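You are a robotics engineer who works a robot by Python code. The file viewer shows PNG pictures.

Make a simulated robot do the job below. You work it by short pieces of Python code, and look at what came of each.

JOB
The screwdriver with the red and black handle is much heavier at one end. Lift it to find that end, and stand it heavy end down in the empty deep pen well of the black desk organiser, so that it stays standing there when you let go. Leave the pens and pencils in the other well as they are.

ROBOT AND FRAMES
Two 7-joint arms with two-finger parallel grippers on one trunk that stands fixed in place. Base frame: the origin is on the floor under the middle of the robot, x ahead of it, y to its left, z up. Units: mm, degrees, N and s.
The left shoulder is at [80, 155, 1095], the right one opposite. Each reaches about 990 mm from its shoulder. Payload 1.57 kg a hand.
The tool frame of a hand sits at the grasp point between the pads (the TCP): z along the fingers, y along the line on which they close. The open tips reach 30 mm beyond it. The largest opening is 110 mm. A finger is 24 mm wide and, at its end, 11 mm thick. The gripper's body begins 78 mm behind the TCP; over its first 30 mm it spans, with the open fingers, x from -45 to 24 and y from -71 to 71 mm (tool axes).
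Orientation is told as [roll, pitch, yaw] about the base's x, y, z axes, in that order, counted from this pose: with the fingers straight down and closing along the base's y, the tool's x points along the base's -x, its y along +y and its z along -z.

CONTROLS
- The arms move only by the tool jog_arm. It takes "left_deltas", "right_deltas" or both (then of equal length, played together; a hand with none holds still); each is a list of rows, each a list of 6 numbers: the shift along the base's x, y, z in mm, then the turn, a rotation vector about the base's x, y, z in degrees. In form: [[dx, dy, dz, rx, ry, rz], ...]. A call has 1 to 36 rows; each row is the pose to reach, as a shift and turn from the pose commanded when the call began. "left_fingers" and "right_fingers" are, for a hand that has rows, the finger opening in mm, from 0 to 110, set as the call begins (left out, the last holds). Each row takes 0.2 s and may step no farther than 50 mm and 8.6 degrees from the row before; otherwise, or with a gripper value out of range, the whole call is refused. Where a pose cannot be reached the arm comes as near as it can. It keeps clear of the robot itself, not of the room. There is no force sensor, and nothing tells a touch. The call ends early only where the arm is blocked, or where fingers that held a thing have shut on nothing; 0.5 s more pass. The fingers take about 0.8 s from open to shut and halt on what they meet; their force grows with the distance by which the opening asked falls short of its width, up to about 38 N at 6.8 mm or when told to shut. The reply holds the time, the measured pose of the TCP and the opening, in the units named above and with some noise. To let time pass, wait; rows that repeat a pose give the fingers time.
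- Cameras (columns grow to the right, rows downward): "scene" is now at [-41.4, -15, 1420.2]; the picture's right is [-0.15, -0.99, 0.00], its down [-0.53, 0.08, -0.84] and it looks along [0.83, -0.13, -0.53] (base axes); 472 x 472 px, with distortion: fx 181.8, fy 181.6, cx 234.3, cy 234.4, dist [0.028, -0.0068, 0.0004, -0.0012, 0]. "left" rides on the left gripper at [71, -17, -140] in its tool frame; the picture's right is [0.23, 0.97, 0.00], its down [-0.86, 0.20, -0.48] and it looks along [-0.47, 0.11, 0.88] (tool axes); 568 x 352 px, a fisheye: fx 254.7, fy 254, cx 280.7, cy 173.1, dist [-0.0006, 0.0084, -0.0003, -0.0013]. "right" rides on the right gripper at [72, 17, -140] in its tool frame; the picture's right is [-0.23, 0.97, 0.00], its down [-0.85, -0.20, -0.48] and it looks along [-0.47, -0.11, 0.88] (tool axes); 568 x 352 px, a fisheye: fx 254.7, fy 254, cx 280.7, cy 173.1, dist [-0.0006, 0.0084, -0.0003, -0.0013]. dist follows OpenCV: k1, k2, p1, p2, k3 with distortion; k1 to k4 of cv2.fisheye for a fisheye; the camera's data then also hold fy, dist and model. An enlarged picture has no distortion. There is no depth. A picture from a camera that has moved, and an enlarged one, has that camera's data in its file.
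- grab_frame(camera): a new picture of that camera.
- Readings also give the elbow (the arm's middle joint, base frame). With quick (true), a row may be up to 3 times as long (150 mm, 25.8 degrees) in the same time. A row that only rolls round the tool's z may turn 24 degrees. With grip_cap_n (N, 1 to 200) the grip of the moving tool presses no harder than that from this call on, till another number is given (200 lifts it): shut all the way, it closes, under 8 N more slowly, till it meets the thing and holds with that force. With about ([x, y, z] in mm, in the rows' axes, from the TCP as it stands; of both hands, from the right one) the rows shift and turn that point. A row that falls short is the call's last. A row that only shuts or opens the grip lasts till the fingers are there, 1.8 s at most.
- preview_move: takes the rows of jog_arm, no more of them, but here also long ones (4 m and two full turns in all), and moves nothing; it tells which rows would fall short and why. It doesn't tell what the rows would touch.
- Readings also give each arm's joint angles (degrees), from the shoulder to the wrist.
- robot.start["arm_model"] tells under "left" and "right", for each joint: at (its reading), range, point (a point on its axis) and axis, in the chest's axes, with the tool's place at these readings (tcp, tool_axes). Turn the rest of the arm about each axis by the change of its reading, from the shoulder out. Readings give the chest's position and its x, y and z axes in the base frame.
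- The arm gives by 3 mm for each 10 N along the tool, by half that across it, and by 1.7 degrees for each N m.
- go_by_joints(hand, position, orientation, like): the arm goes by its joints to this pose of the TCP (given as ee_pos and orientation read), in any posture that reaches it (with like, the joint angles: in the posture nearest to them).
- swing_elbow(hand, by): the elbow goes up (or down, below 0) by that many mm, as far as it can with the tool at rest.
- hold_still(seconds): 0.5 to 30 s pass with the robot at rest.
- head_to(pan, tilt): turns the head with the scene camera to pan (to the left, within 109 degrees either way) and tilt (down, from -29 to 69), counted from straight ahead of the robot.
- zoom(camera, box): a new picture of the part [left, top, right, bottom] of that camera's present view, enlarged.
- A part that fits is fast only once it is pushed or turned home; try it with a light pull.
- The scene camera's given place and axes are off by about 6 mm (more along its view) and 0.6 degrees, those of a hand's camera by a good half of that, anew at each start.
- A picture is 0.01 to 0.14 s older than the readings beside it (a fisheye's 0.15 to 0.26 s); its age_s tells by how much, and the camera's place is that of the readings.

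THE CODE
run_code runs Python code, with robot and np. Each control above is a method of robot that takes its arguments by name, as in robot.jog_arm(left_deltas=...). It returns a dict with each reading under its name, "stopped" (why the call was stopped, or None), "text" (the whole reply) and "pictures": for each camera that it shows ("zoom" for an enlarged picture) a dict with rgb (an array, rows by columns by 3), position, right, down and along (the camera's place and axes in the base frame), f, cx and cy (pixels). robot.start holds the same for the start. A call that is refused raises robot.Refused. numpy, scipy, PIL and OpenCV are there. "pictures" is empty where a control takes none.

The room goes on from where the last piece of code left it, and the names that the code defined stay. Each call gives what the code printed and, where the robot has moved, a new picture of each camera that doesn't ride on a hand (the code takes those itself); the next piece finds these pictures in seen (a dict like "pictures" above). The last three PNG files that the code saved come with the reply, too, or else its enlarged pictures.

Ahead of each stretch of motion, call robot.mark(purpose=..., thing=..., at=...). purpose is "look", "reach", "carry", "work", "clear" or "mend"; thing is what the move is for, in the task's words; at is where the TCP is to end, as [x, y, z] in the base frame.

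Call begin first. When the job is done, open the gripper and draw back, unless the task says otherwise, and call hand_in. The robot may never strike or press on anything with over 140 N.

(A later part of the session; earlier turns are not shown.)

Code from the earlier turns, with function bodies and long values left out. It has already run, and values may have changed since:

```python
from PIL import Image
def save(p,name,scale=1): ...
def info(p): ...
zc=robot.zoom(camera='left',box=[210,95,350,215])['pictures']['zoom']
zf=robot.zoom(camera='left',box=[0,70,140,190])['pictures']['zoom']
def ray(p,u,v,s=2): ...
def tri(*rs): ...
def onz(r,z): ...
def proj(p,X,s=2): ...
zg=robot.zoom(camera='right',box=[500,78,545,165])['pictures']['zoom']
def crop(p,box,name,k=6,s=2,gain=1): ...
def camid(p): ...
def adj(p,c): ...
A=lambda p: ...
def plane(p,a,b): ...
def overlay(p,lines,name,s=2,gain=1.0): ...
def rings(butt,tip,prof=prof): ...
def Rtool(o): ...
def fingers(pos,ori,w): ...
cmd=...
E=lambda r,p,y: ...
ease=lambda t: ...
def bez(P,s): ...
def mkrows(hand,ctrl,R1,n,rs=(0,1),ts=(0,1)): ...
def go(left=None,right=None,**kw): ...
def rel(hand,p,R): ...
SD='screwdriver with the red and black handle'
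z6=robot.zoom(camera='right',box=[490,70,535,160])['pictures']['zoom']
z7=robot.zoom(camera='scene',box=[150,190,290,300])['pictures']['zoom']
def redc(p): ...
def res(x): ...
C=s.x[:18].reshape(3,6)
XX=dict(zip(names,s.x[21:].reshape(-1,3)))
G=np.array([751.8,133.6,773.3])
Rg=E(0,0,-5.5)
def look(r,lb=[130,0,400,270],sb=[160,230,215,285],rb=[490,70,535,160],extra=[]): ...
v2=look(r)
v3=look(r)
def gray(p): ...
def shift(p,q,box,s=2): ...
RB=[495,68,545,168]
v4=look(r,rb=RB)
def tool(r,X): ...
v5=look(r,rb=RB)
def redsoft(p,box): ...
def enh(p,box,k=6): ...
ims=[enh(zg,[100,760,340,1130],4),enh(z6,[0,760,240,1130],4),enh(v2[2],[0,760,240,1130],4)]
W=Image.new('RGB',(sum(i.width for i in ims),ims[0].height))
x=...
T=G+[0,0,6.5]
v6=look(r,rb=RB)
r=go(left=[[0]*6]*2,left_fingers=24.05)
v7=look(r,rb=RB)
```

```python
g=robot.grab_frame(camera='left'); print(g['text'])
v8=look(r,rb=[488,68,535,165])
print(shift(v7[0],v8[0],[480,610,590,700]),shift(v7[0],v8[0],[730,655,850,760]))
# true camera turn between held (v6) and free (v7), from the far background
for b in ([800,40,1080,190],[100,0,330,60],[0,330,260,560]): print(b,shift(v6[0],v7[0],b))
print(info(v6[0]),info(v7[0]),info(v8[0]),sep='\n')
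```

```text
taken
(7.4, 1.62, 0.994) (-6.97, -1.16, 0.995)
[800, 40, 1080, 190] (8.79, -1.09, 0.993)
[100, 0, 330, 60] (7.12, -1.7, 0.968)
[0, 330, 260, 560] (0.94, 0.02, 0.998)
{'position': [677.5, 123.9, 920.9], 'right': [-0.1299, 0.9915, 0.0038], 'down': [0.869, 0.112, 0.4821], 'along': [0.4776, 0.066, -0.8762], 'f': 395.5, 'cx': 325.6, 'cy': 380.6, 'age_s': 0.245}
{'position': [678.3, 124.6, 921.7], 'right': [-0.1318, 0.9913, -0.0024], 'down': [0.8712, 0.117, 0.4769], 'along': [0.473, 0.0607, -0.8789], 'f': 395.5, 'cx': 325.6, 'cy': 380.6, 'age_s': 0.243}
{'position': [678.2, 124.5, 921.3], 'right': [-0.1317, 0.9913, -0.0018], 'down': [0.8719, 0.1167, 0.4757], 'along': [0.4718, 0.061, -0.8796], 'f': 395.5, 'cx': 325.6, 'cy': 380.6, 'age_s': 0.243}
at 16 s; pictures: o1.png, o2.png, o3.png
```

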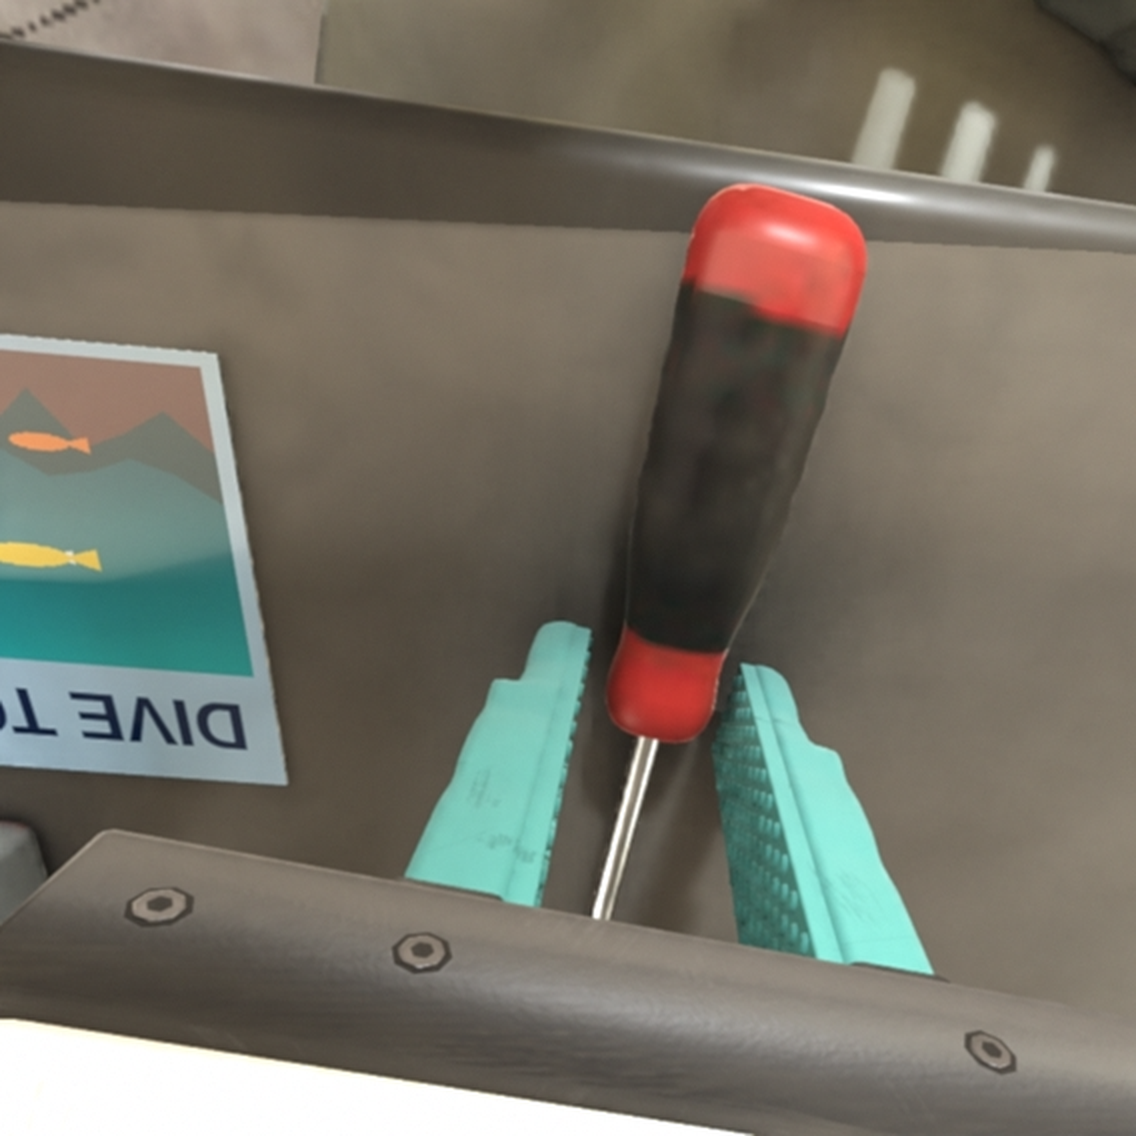

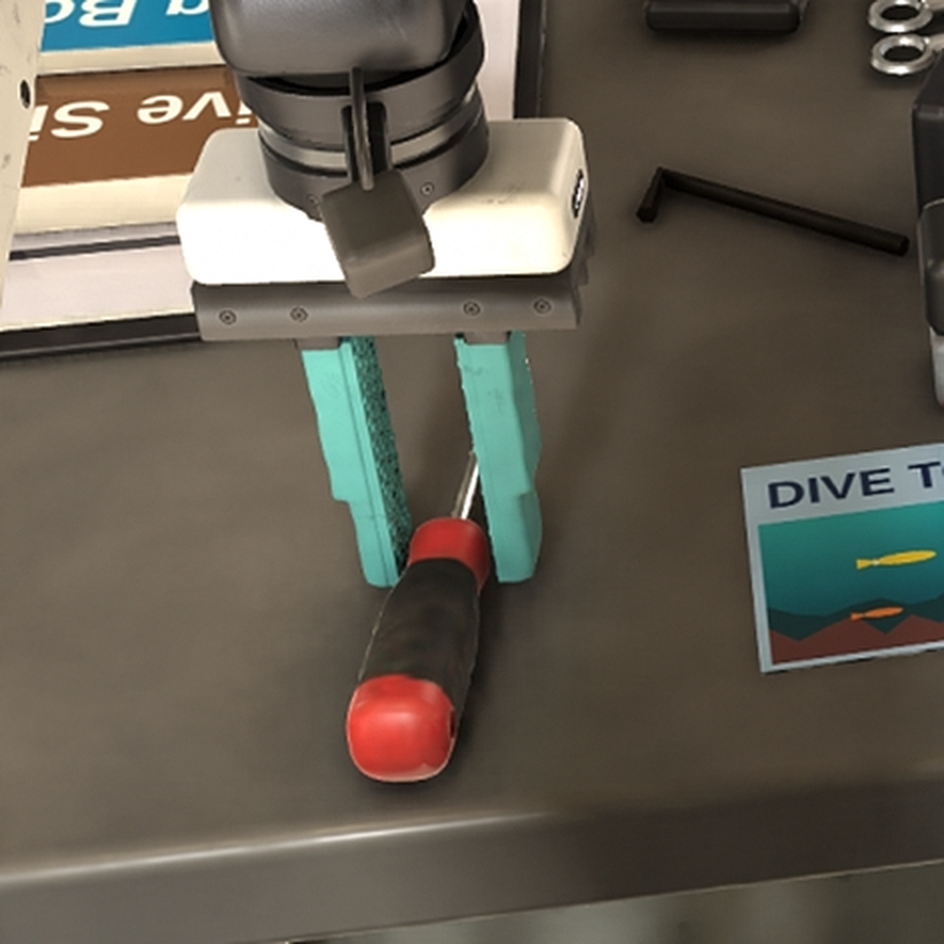

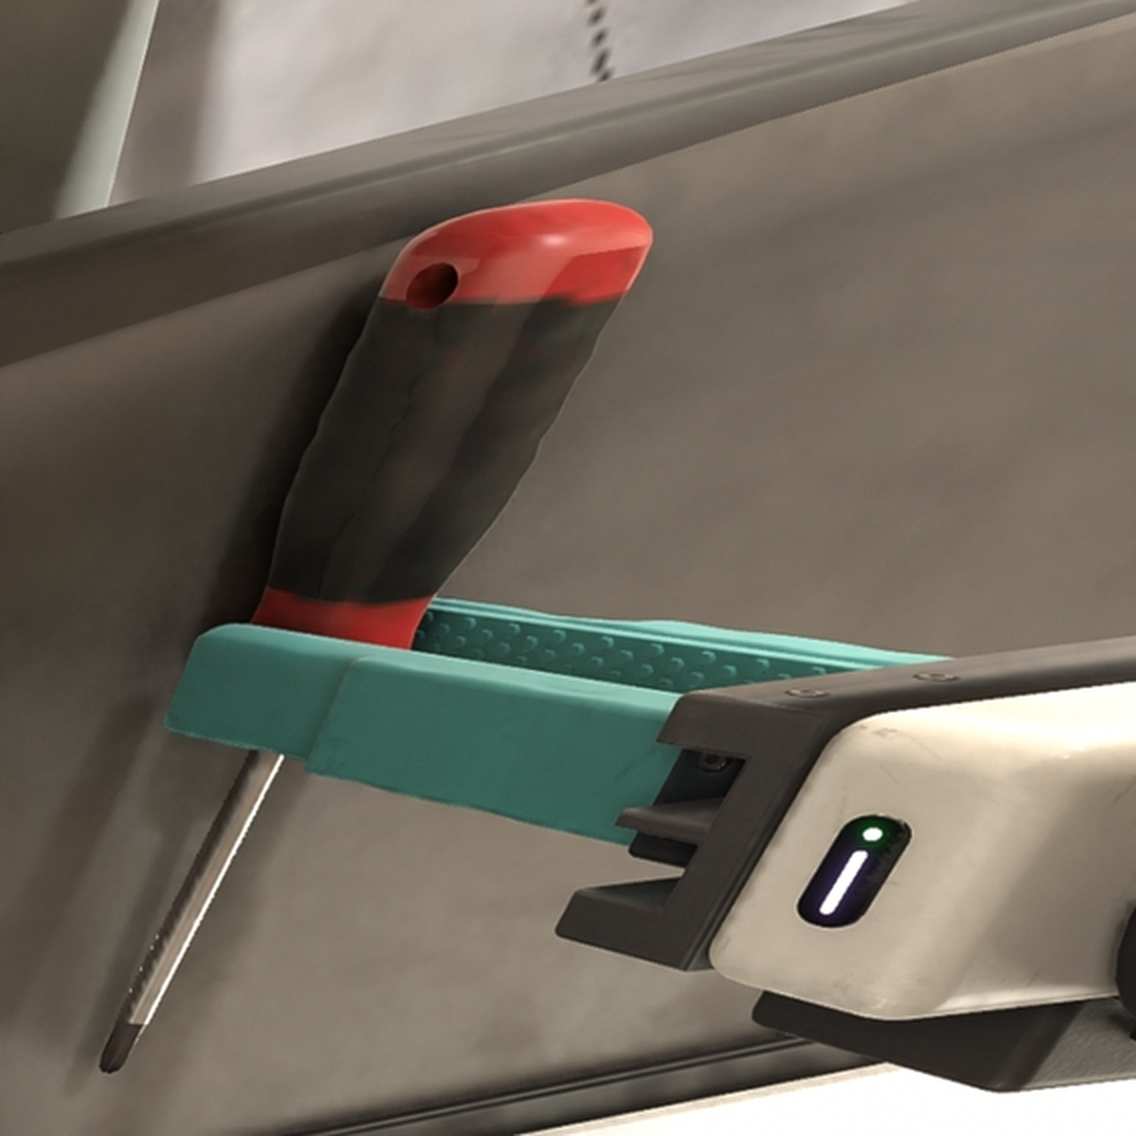

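```python
AJ=lambda v:[adj(z,C[i]) for z,i in zip(v,(1,0,2))]
L8,S8,R8=AJ(v8)
col=tri(ray(L8,661,700),ray(S8,450,556));bt=tri(ray(L8,778,246),ray(S8,401,731),ray(R8,524,246));print(col,bt)
n,dd=plane(L8,(648,741),(602,915)); o,d=ray(R8,131,1023); band=o+d*(dd-n@o)/(n@d); o,d=ray(R8,266,754); sh=o+d*(dd-n@o)/(n@d);print(band,sh)
ax=(band-col[0])/np.linalg.norm(band-col[0]); yaw=np.degrees(np.arctan2(ax[1],ax[0])); gp=col[0]+40*ax; print(gp,yaw)
G2=np.array([gp[0]+0.8,gp[1]+0.3,771.6])
print(robot.preview_move(left_deltas=[rel('left',G2,Rg),rel('left',G2+[0,0,20],Rg)])['text'])
assert abs(yaw+5.5)<2 and abs(gp[1]-129.5)<3
robot.mark(purpose='reach',thing=SD,at=G2.tolist())
r=go(left=mkrows('left',[G2+[0,0,7],G2],Rg,5),left_fingers=30,grip_cap_n=200)
RB=[488,68,535,165]
v9=look(r,rb=RB)
```

```text
(array([751.8, 134.5, 750.8]), [0.4, 0.4]) (array([662.9, 141. , 760.4]), [1.1, 0.6, 0.6])
[845.  125.6 747.2] [772.2 132.2 751.6]
[791.5 130.7 749.3] -5.453844866302387
every row is in reach
clock: 17.5
left_ee_pos: [791.5, 131.4, 773.0]
left_orientation: [-0.2, 0.2, -5.6]
left_grip_width: 29.6
left_joint angles: [-2.8, 74.9, -5.4, 45.8, -4.3, 59.6, -2.1]
left_elbow: [466.0, 149.2, 1163.6]
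right_ee_pos: [635.4, -352.1, 1031.3]
right_orientation: [0.1, 0.1, 0.0]
right_grip_width: 110.0
right_joint angles: [16.6, 31.9, -0.2, 81.3, -9.6, 64.3, -12.8]
right_elbow: [311.2, -272.3, 1390.4]
left joints allow a turn about the tool's z of: [180.0, -190.0]
chest position: [83.4, -0.4, 1094.8]
chest axes: [[1.0, 0.0, -0.0042], [0.0, 1.0, 0.0006], [0.0042, -0.0006, 1.0]]
head pan, tilt: [-8.8, 32.1]
at 17 s; pictures: scene, o1.png, o2.png, o3.png
```

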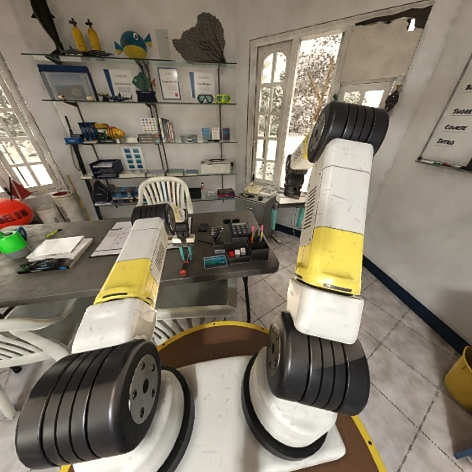

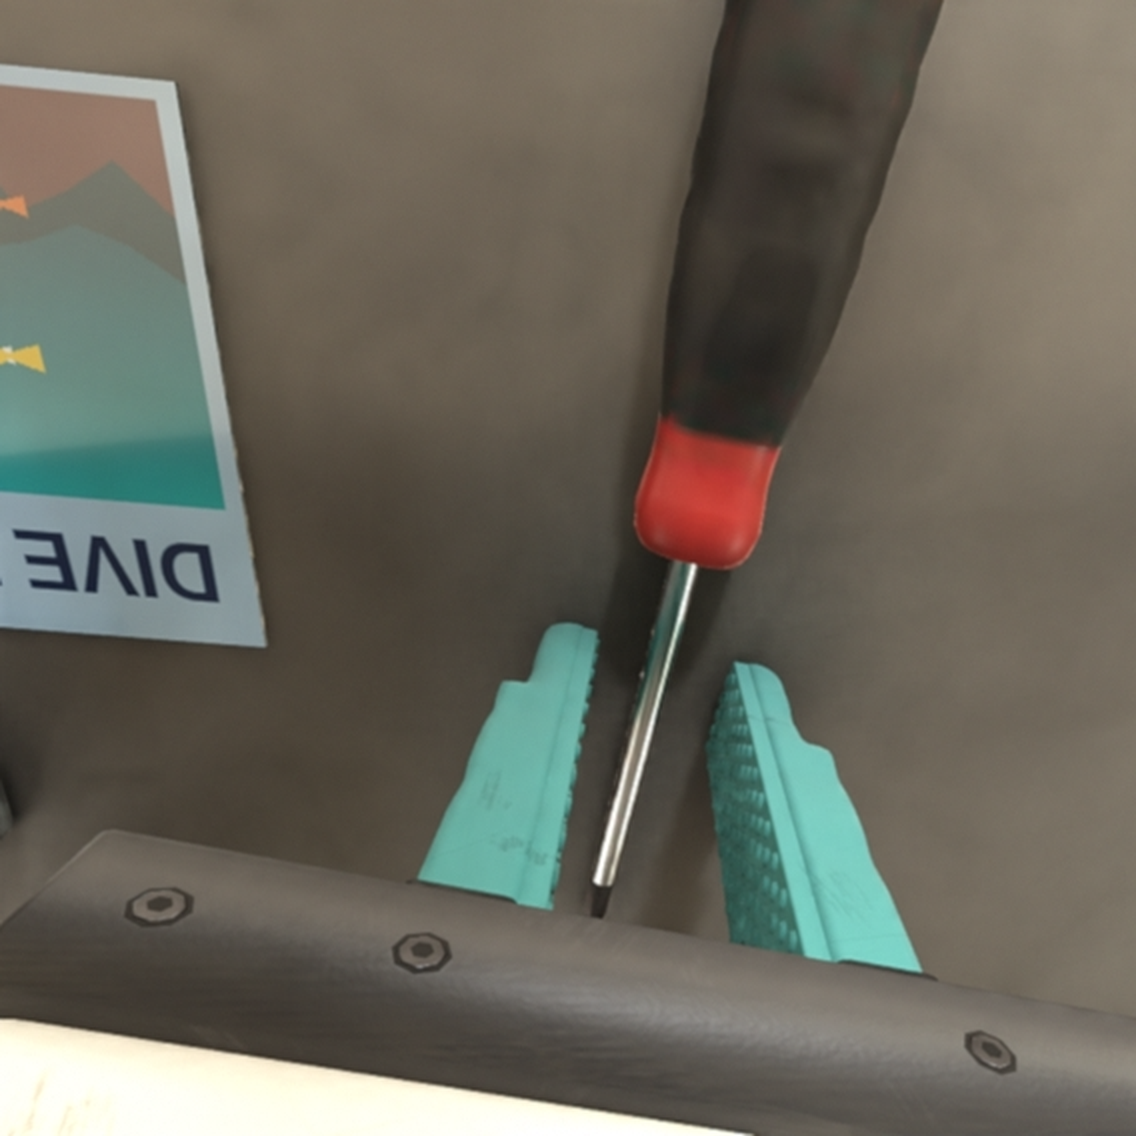

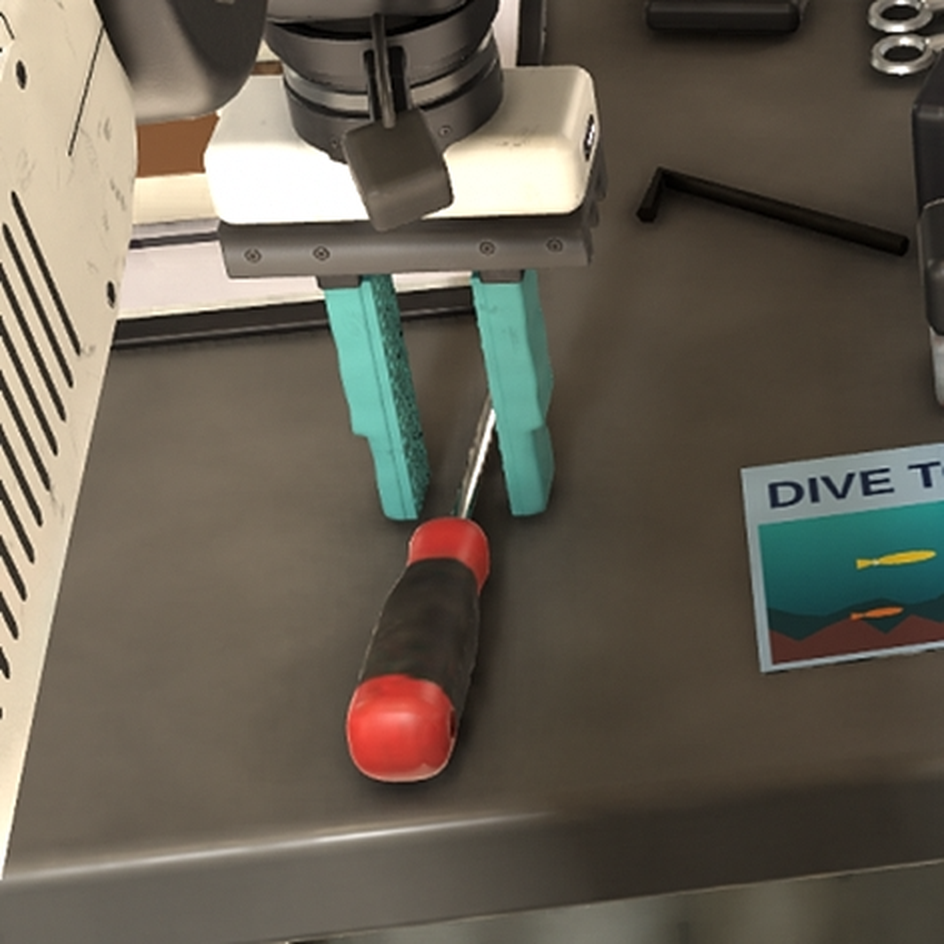

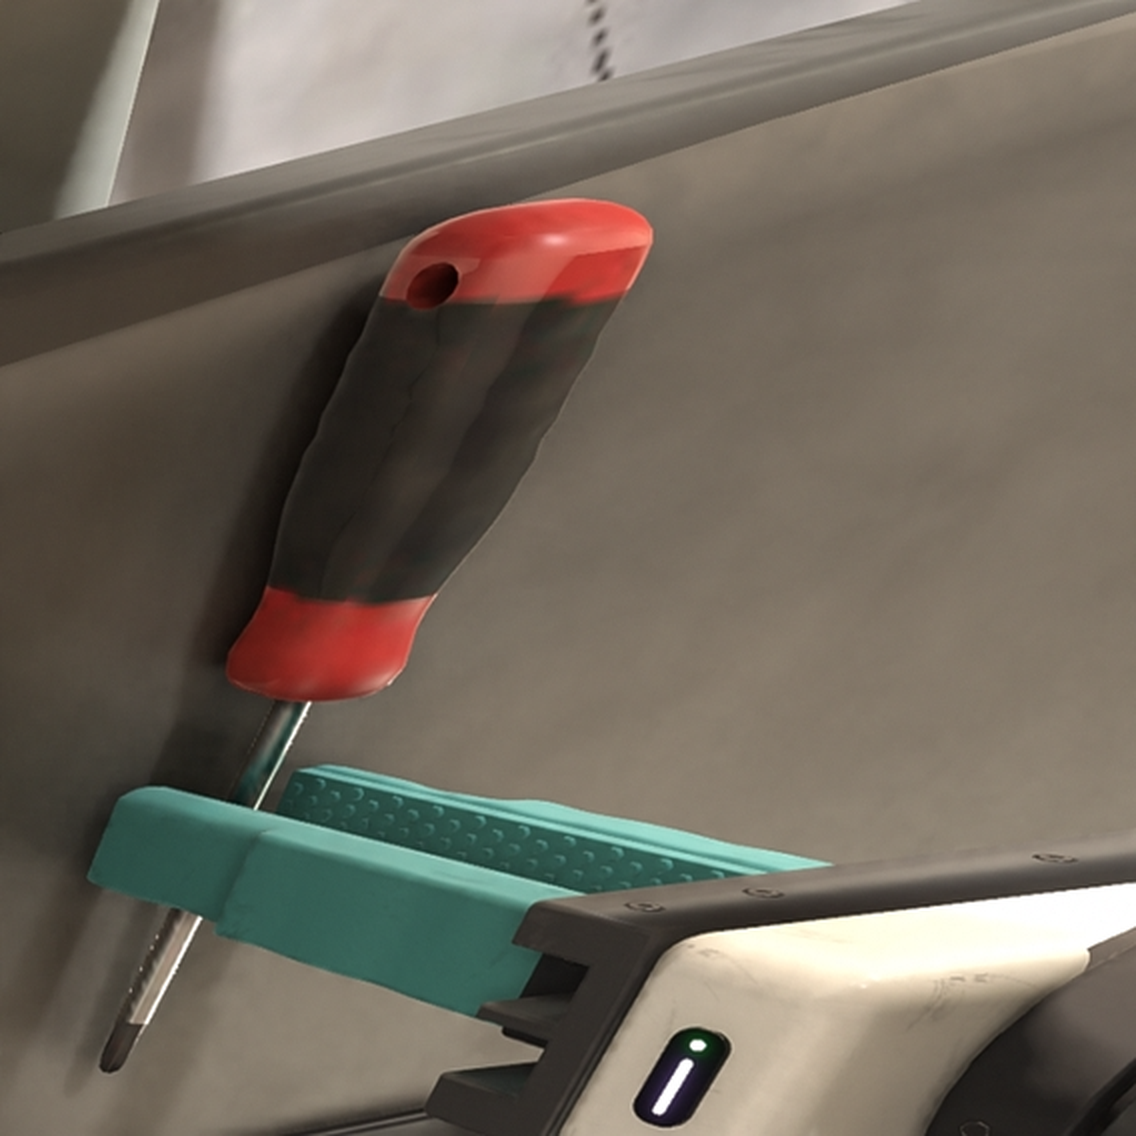

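```python
G2=G2+[0,0,-1.2]
robot.mark(purpose='reach',thing=SD,at=G2.tolist())
r=go(left=[[0,0,-1.2,0,0,0]]*5,left_fingers=0,grip_cap_n=2)
v10=look(r,rb=RB);r10=r
if 3<r['left_grip_width']<9:
    robot.mark(purpose='work',thing='lift the screwdriver to find its heavy end',at=(G2+[0,0,16]).tolist())
    r=go(left=mkrows('left',[G2+[0,0,16]],Rg,5),grip_cap_n=1)
    v11=look(r,rb=RB);r11=r
    Image.fromarray(np.hstack([v10[2]['rgb'],v11[2]['rgb']]).astype(np.uint8)).resize((1704,852),Image.LANCZOS).save('o3.png')
```

```text
clock: 19.0
left_ee_pos: [791.7, 129.1, 771.6]
left_orientation: [-0.1, 0.1, -5.6]
left_grip_width: 10.6
left_joint angles: [-2.9, 75.0, -5.4, 45.9, -4.4, 59.3, -1.9]
left_elbow: [467.9, 150.8, 1159.6]
right_ee_pos: [635.5, -352.1, 1031.2]
right_orientation: [0.1, 0.1, 0.0]
right_grip_width: 110.0
right_joint angles: [16.6, 31.9, -0.2, 81.3, -9.6, 64.3, -12.8]
right_elbow: [311.2, -272.3, 1390.4]
left joints allow a turn about the tool's z of: [180.0, -190.0]
chest position: [83.4, -0.4, 1094.8]
chest axes: [[1.0, 0.0, -0.0042], [0.0, 1.0, 0.0006], [0.0042, -0.0006, 1.0]]
head pan, tilt: [-8.8, 32.1]
at 19 s; pictures: scene, o1.png, o2.png, o3.png
```

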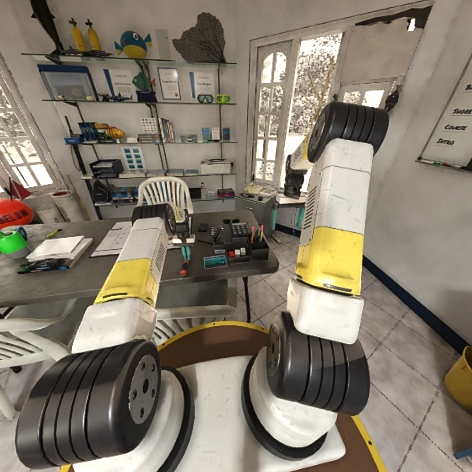

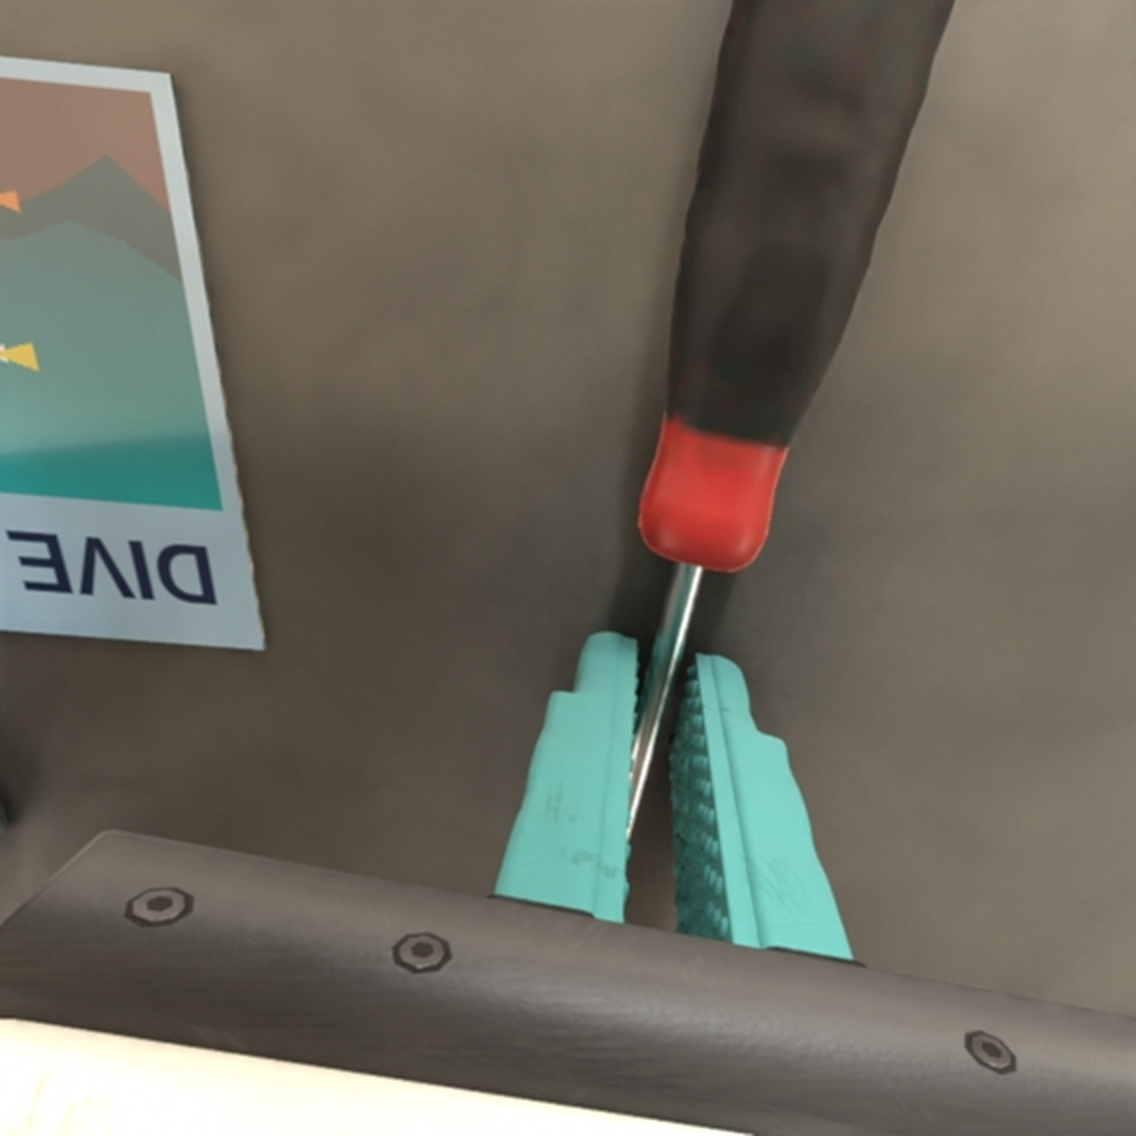

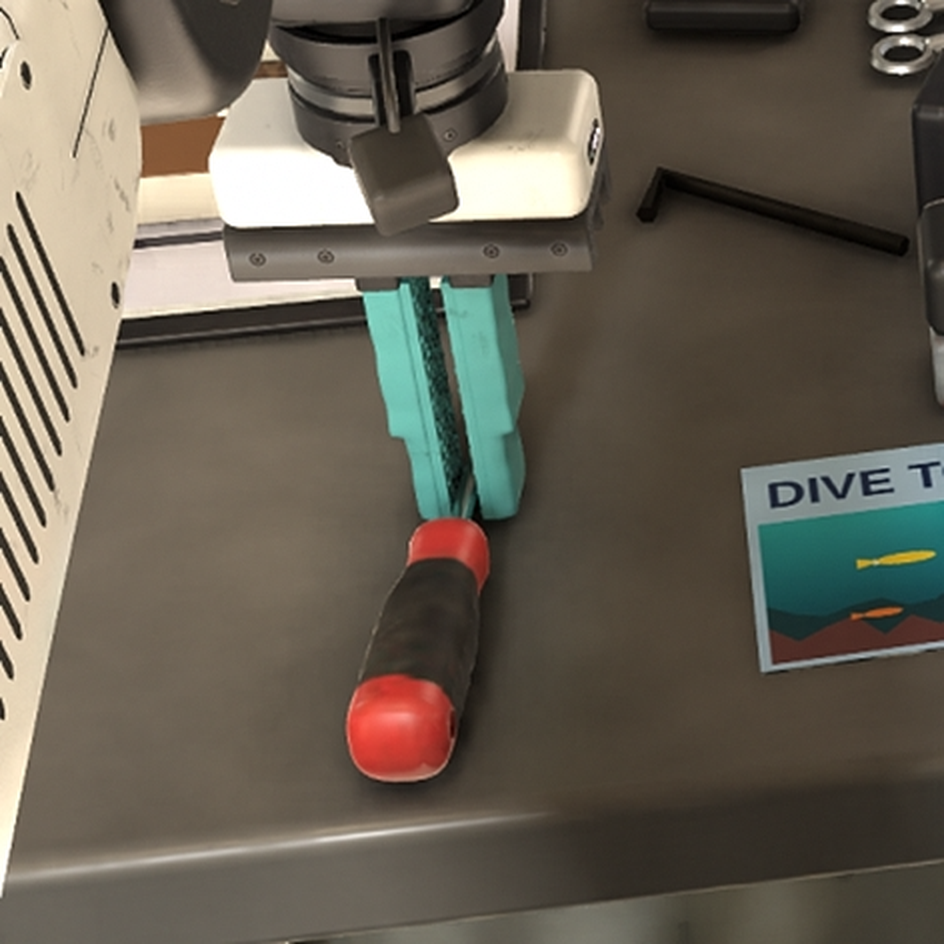

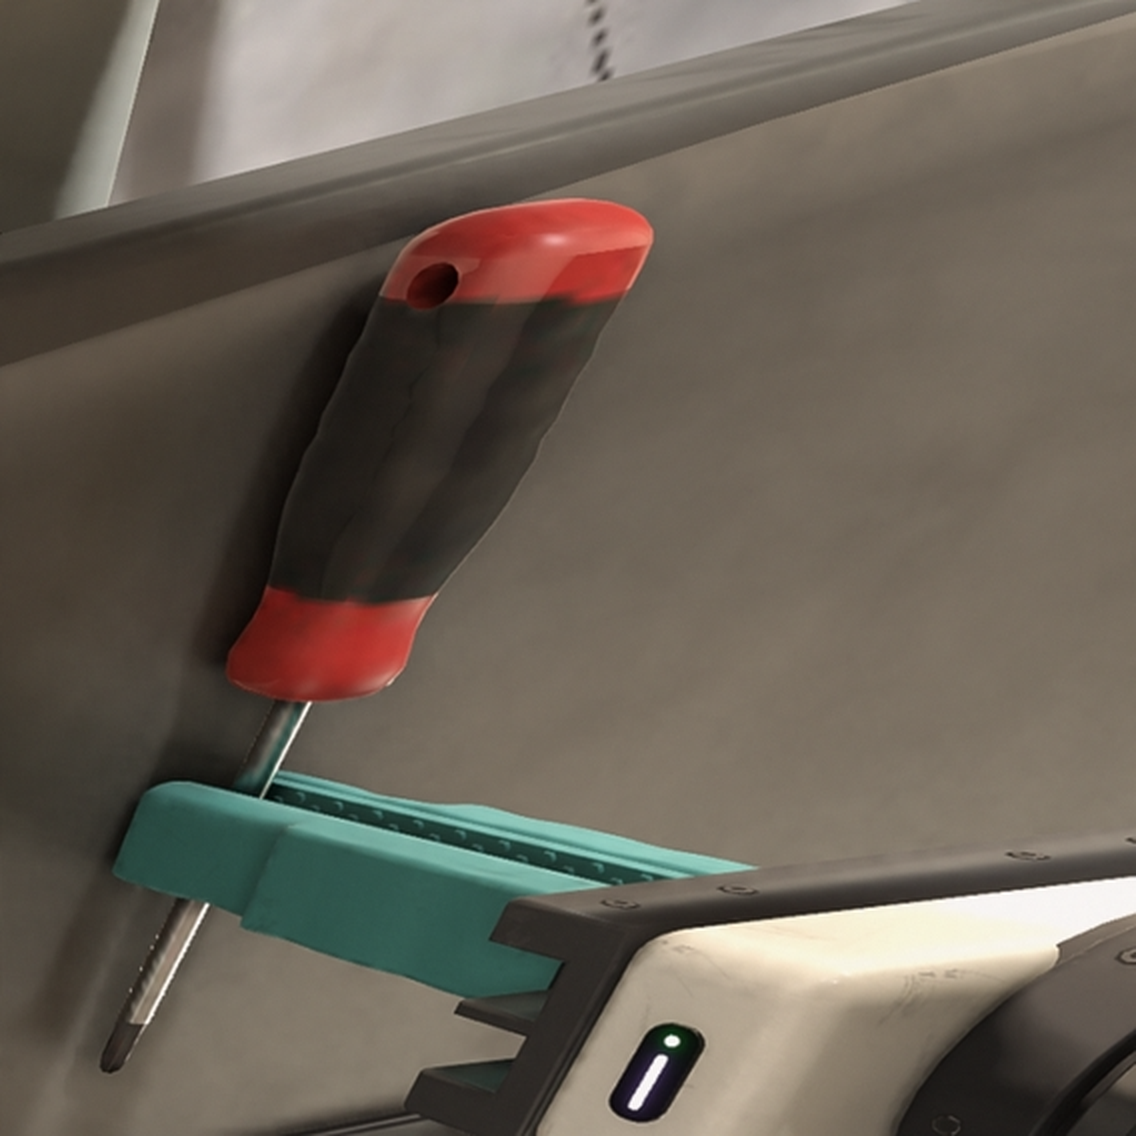

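```python
r=robot.hold_still(seconds=0.7);print(r['left_grip_width'],r['left_ee_pos'])
v10=look(r,rb=RB);r10=r
if 3<r['left_grip_width']<9:
    robot.mark(purpose='work',thing='lift the screwdriver to find its heavy end',at=(G2+[0,0,16]).tolist())
    r=go(left=mkrows('left',[G2+[0,0,16]],Rg,5),grip_cap_n=1)
    v11=look(r,rb=RB);r11=r
    Image.fromarray(np.hstack([v10[2]['rgb'],v11[2]['rgb']]).astype(np.uint8)).resize((1704,852),Image.LANCZOS).save('o3.png')
```

```text
5.9 [792.2, 129.4, 771.7]
clock: 21.1
left_ee_pos: [792.2, 132.1, 787.4]
left_orientation: [-0.1, 0.1, -5.6]
left_grip_width: 5.9
left_joint angles: [-3.1, 73.3, -5.5, 46.7, -4.4, 60.2, -1.9]
left_elbow: [467.0, 148.8, 1171.7]
right_ee_pos: [635.5, -352.1, 1031.2]
right_orientation: [0.1, 0.1, 0.0]
right_grip_width: 110.0
right_joint angles: [16.6, 31.9, -0.2, 81.3, -9.6, 64.3, -12.8]
right_elbow: [311.2, -272.3, 1390.4]
left joints allow a turn about the tool's z of: [180.0, -190.0]
chest position: [83.4, -0.4, 1094.8]
chest axes: [[1.0, 0.0, -0.0042], [0.0, 1.0, 0.0006], [0.0042, -0.0006, 1.0]]
head pan, tilt: [-8.8, 32.1]
at 21 s; pictures: scene, o1.png, o2.png, o3.png
```

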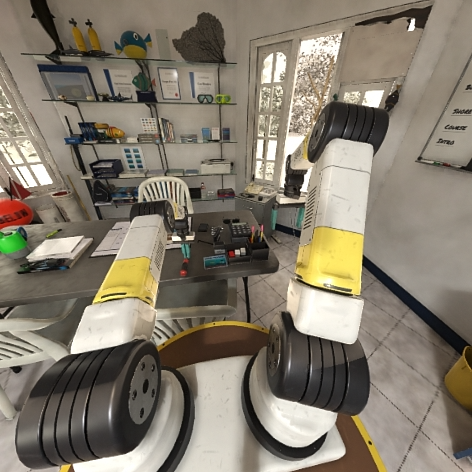

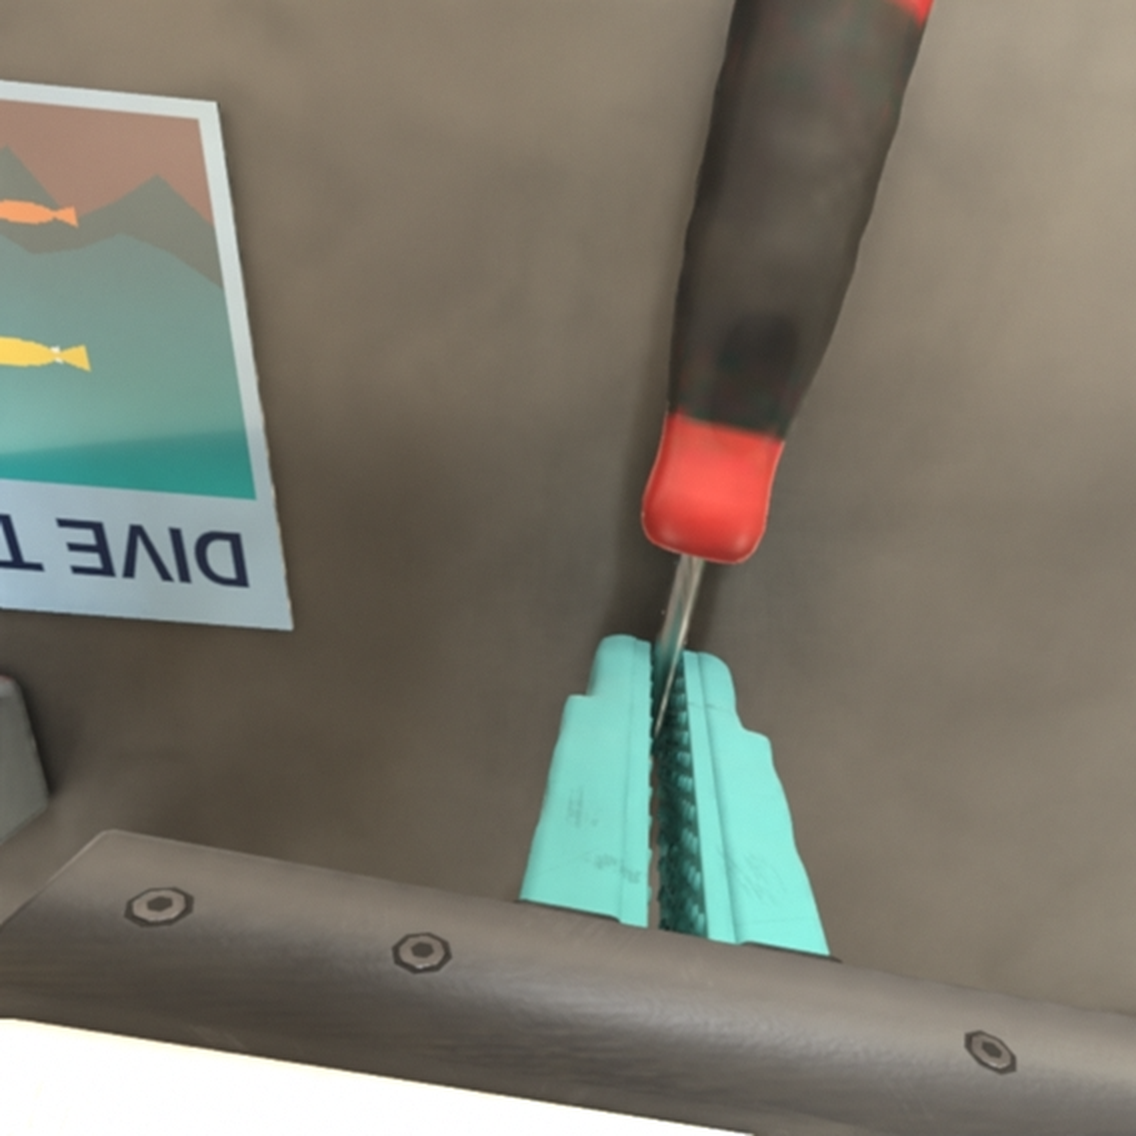

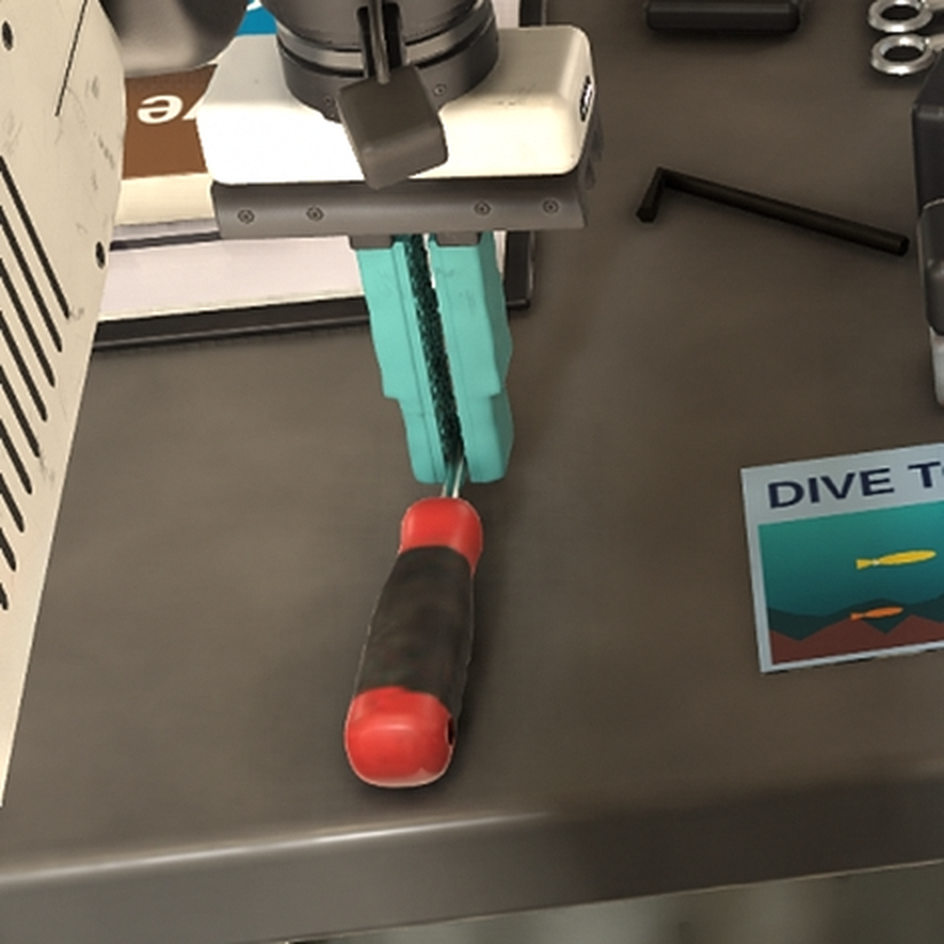

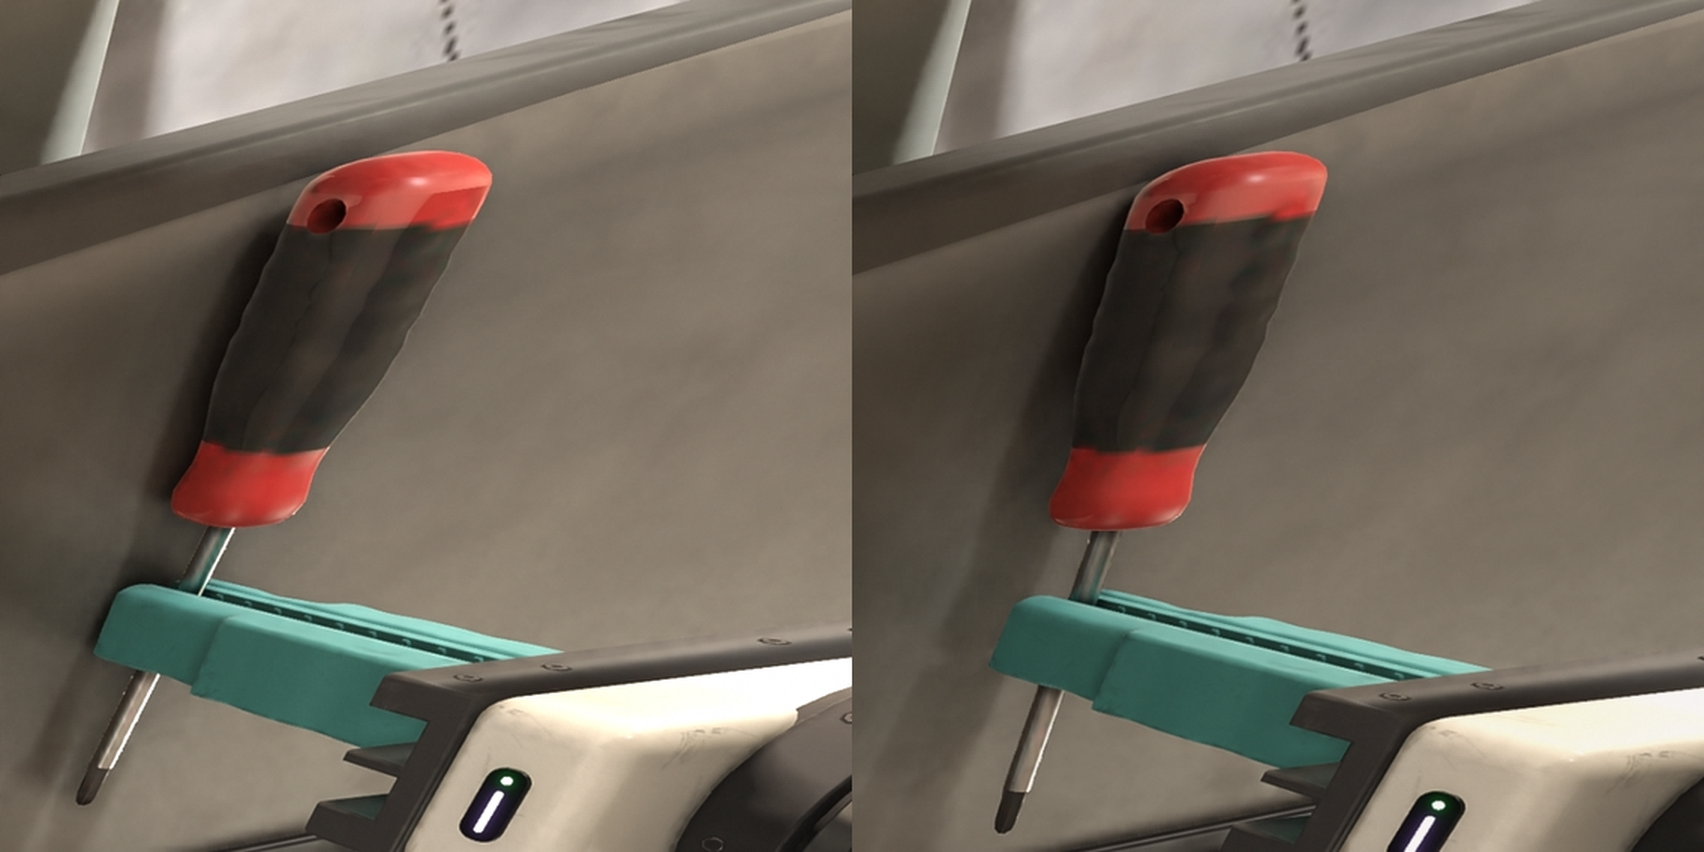

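```python
L,S,Rr=AJ(v11)
def inplane(r,rr,y=0):
    o,d=rr;o=tool(r,o);d=Rtool(r['left_orientation']).T@d;return o+d*(y-o[1])/d[1]
f=lambda u,v:((u-852)/0.75,v/0.75)
for nm,uv in(('tip',(1002,832)),('band',(1016,791)),('shaft0',(1105,532)),('collar',(1121,508)),('butt ring',(1230,186))):
    print(nm,inplane(r11,ray(Rr,*f(*uv))))
print('collar',tool(r11,tri(ray(L,705,517),ray(S,442,533),ray(Rr,*f(1121,508)))[0]))
print('butt',tool(r11,tri(ray(S,400,740),ray(Rr,*f(1230,186)))[0]))
print('finger corners',inplane(r11,ray(Rr,*f(988,665)),-14),inplane(r11,ray(Rr,*f(1011,605)),-14))
print('chair',tri(ray(A(z7),540,885),ray(A(zf),790,70)), [onz(ray(A(z7),u,v),850) for u,v in((100,900),(520,882),(585,925))])
for k in('wNL','wNR','wFL','wFR'):print(k,XX[k])
zw=robot.zoom(camera='scene',box=[242,233,274,265])['pictures']['zoom']
overlay(A(zw),[([XX[k] for k in('wNL','wNR','wFR','wFL','wNL')],'cyan')],'o1.png',gain=2.2)
zw2=robot.zoom(camera='right',box=[300,125,385,215])['pictures']['zoom']
overlay(A(zw2),[([XX[k] for k in('wNL','wNR','wFR','wFL','wNL')],'cyan')],'o2.png',gain=3.5)
```

```text
tip [-66.9   0.   17. ]
band [-52.1   0.   18.5]
shaft0 [33.7  0.  26.6]
collar [41.4  0.  25.3]
butt ring [129.8   0.   34.3]
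collar [41.8 -0.7 25.3]
butt [130.1  -3.8  30.4]
finger corners [ -9.5 -14.   30.7] [ 10.7 -14.   31.5]
chair (array([376.6, -31.1, 820.3]), [35.7, 35.7]) [array([395.7, 168.5, 850. ]), array([375. , -52.1, 850. ]), array([344.6, -82.6, 850. ])]
wNL [ 713.2 -225.5  826.7]
wNR [ 716.5 -321.1  826.4]
wFL [ 773.6 -222.4  826.5]
wFR [ 778.5 -318.8  826.1]
at 21 s; pictures: o1.png, o2.png
```

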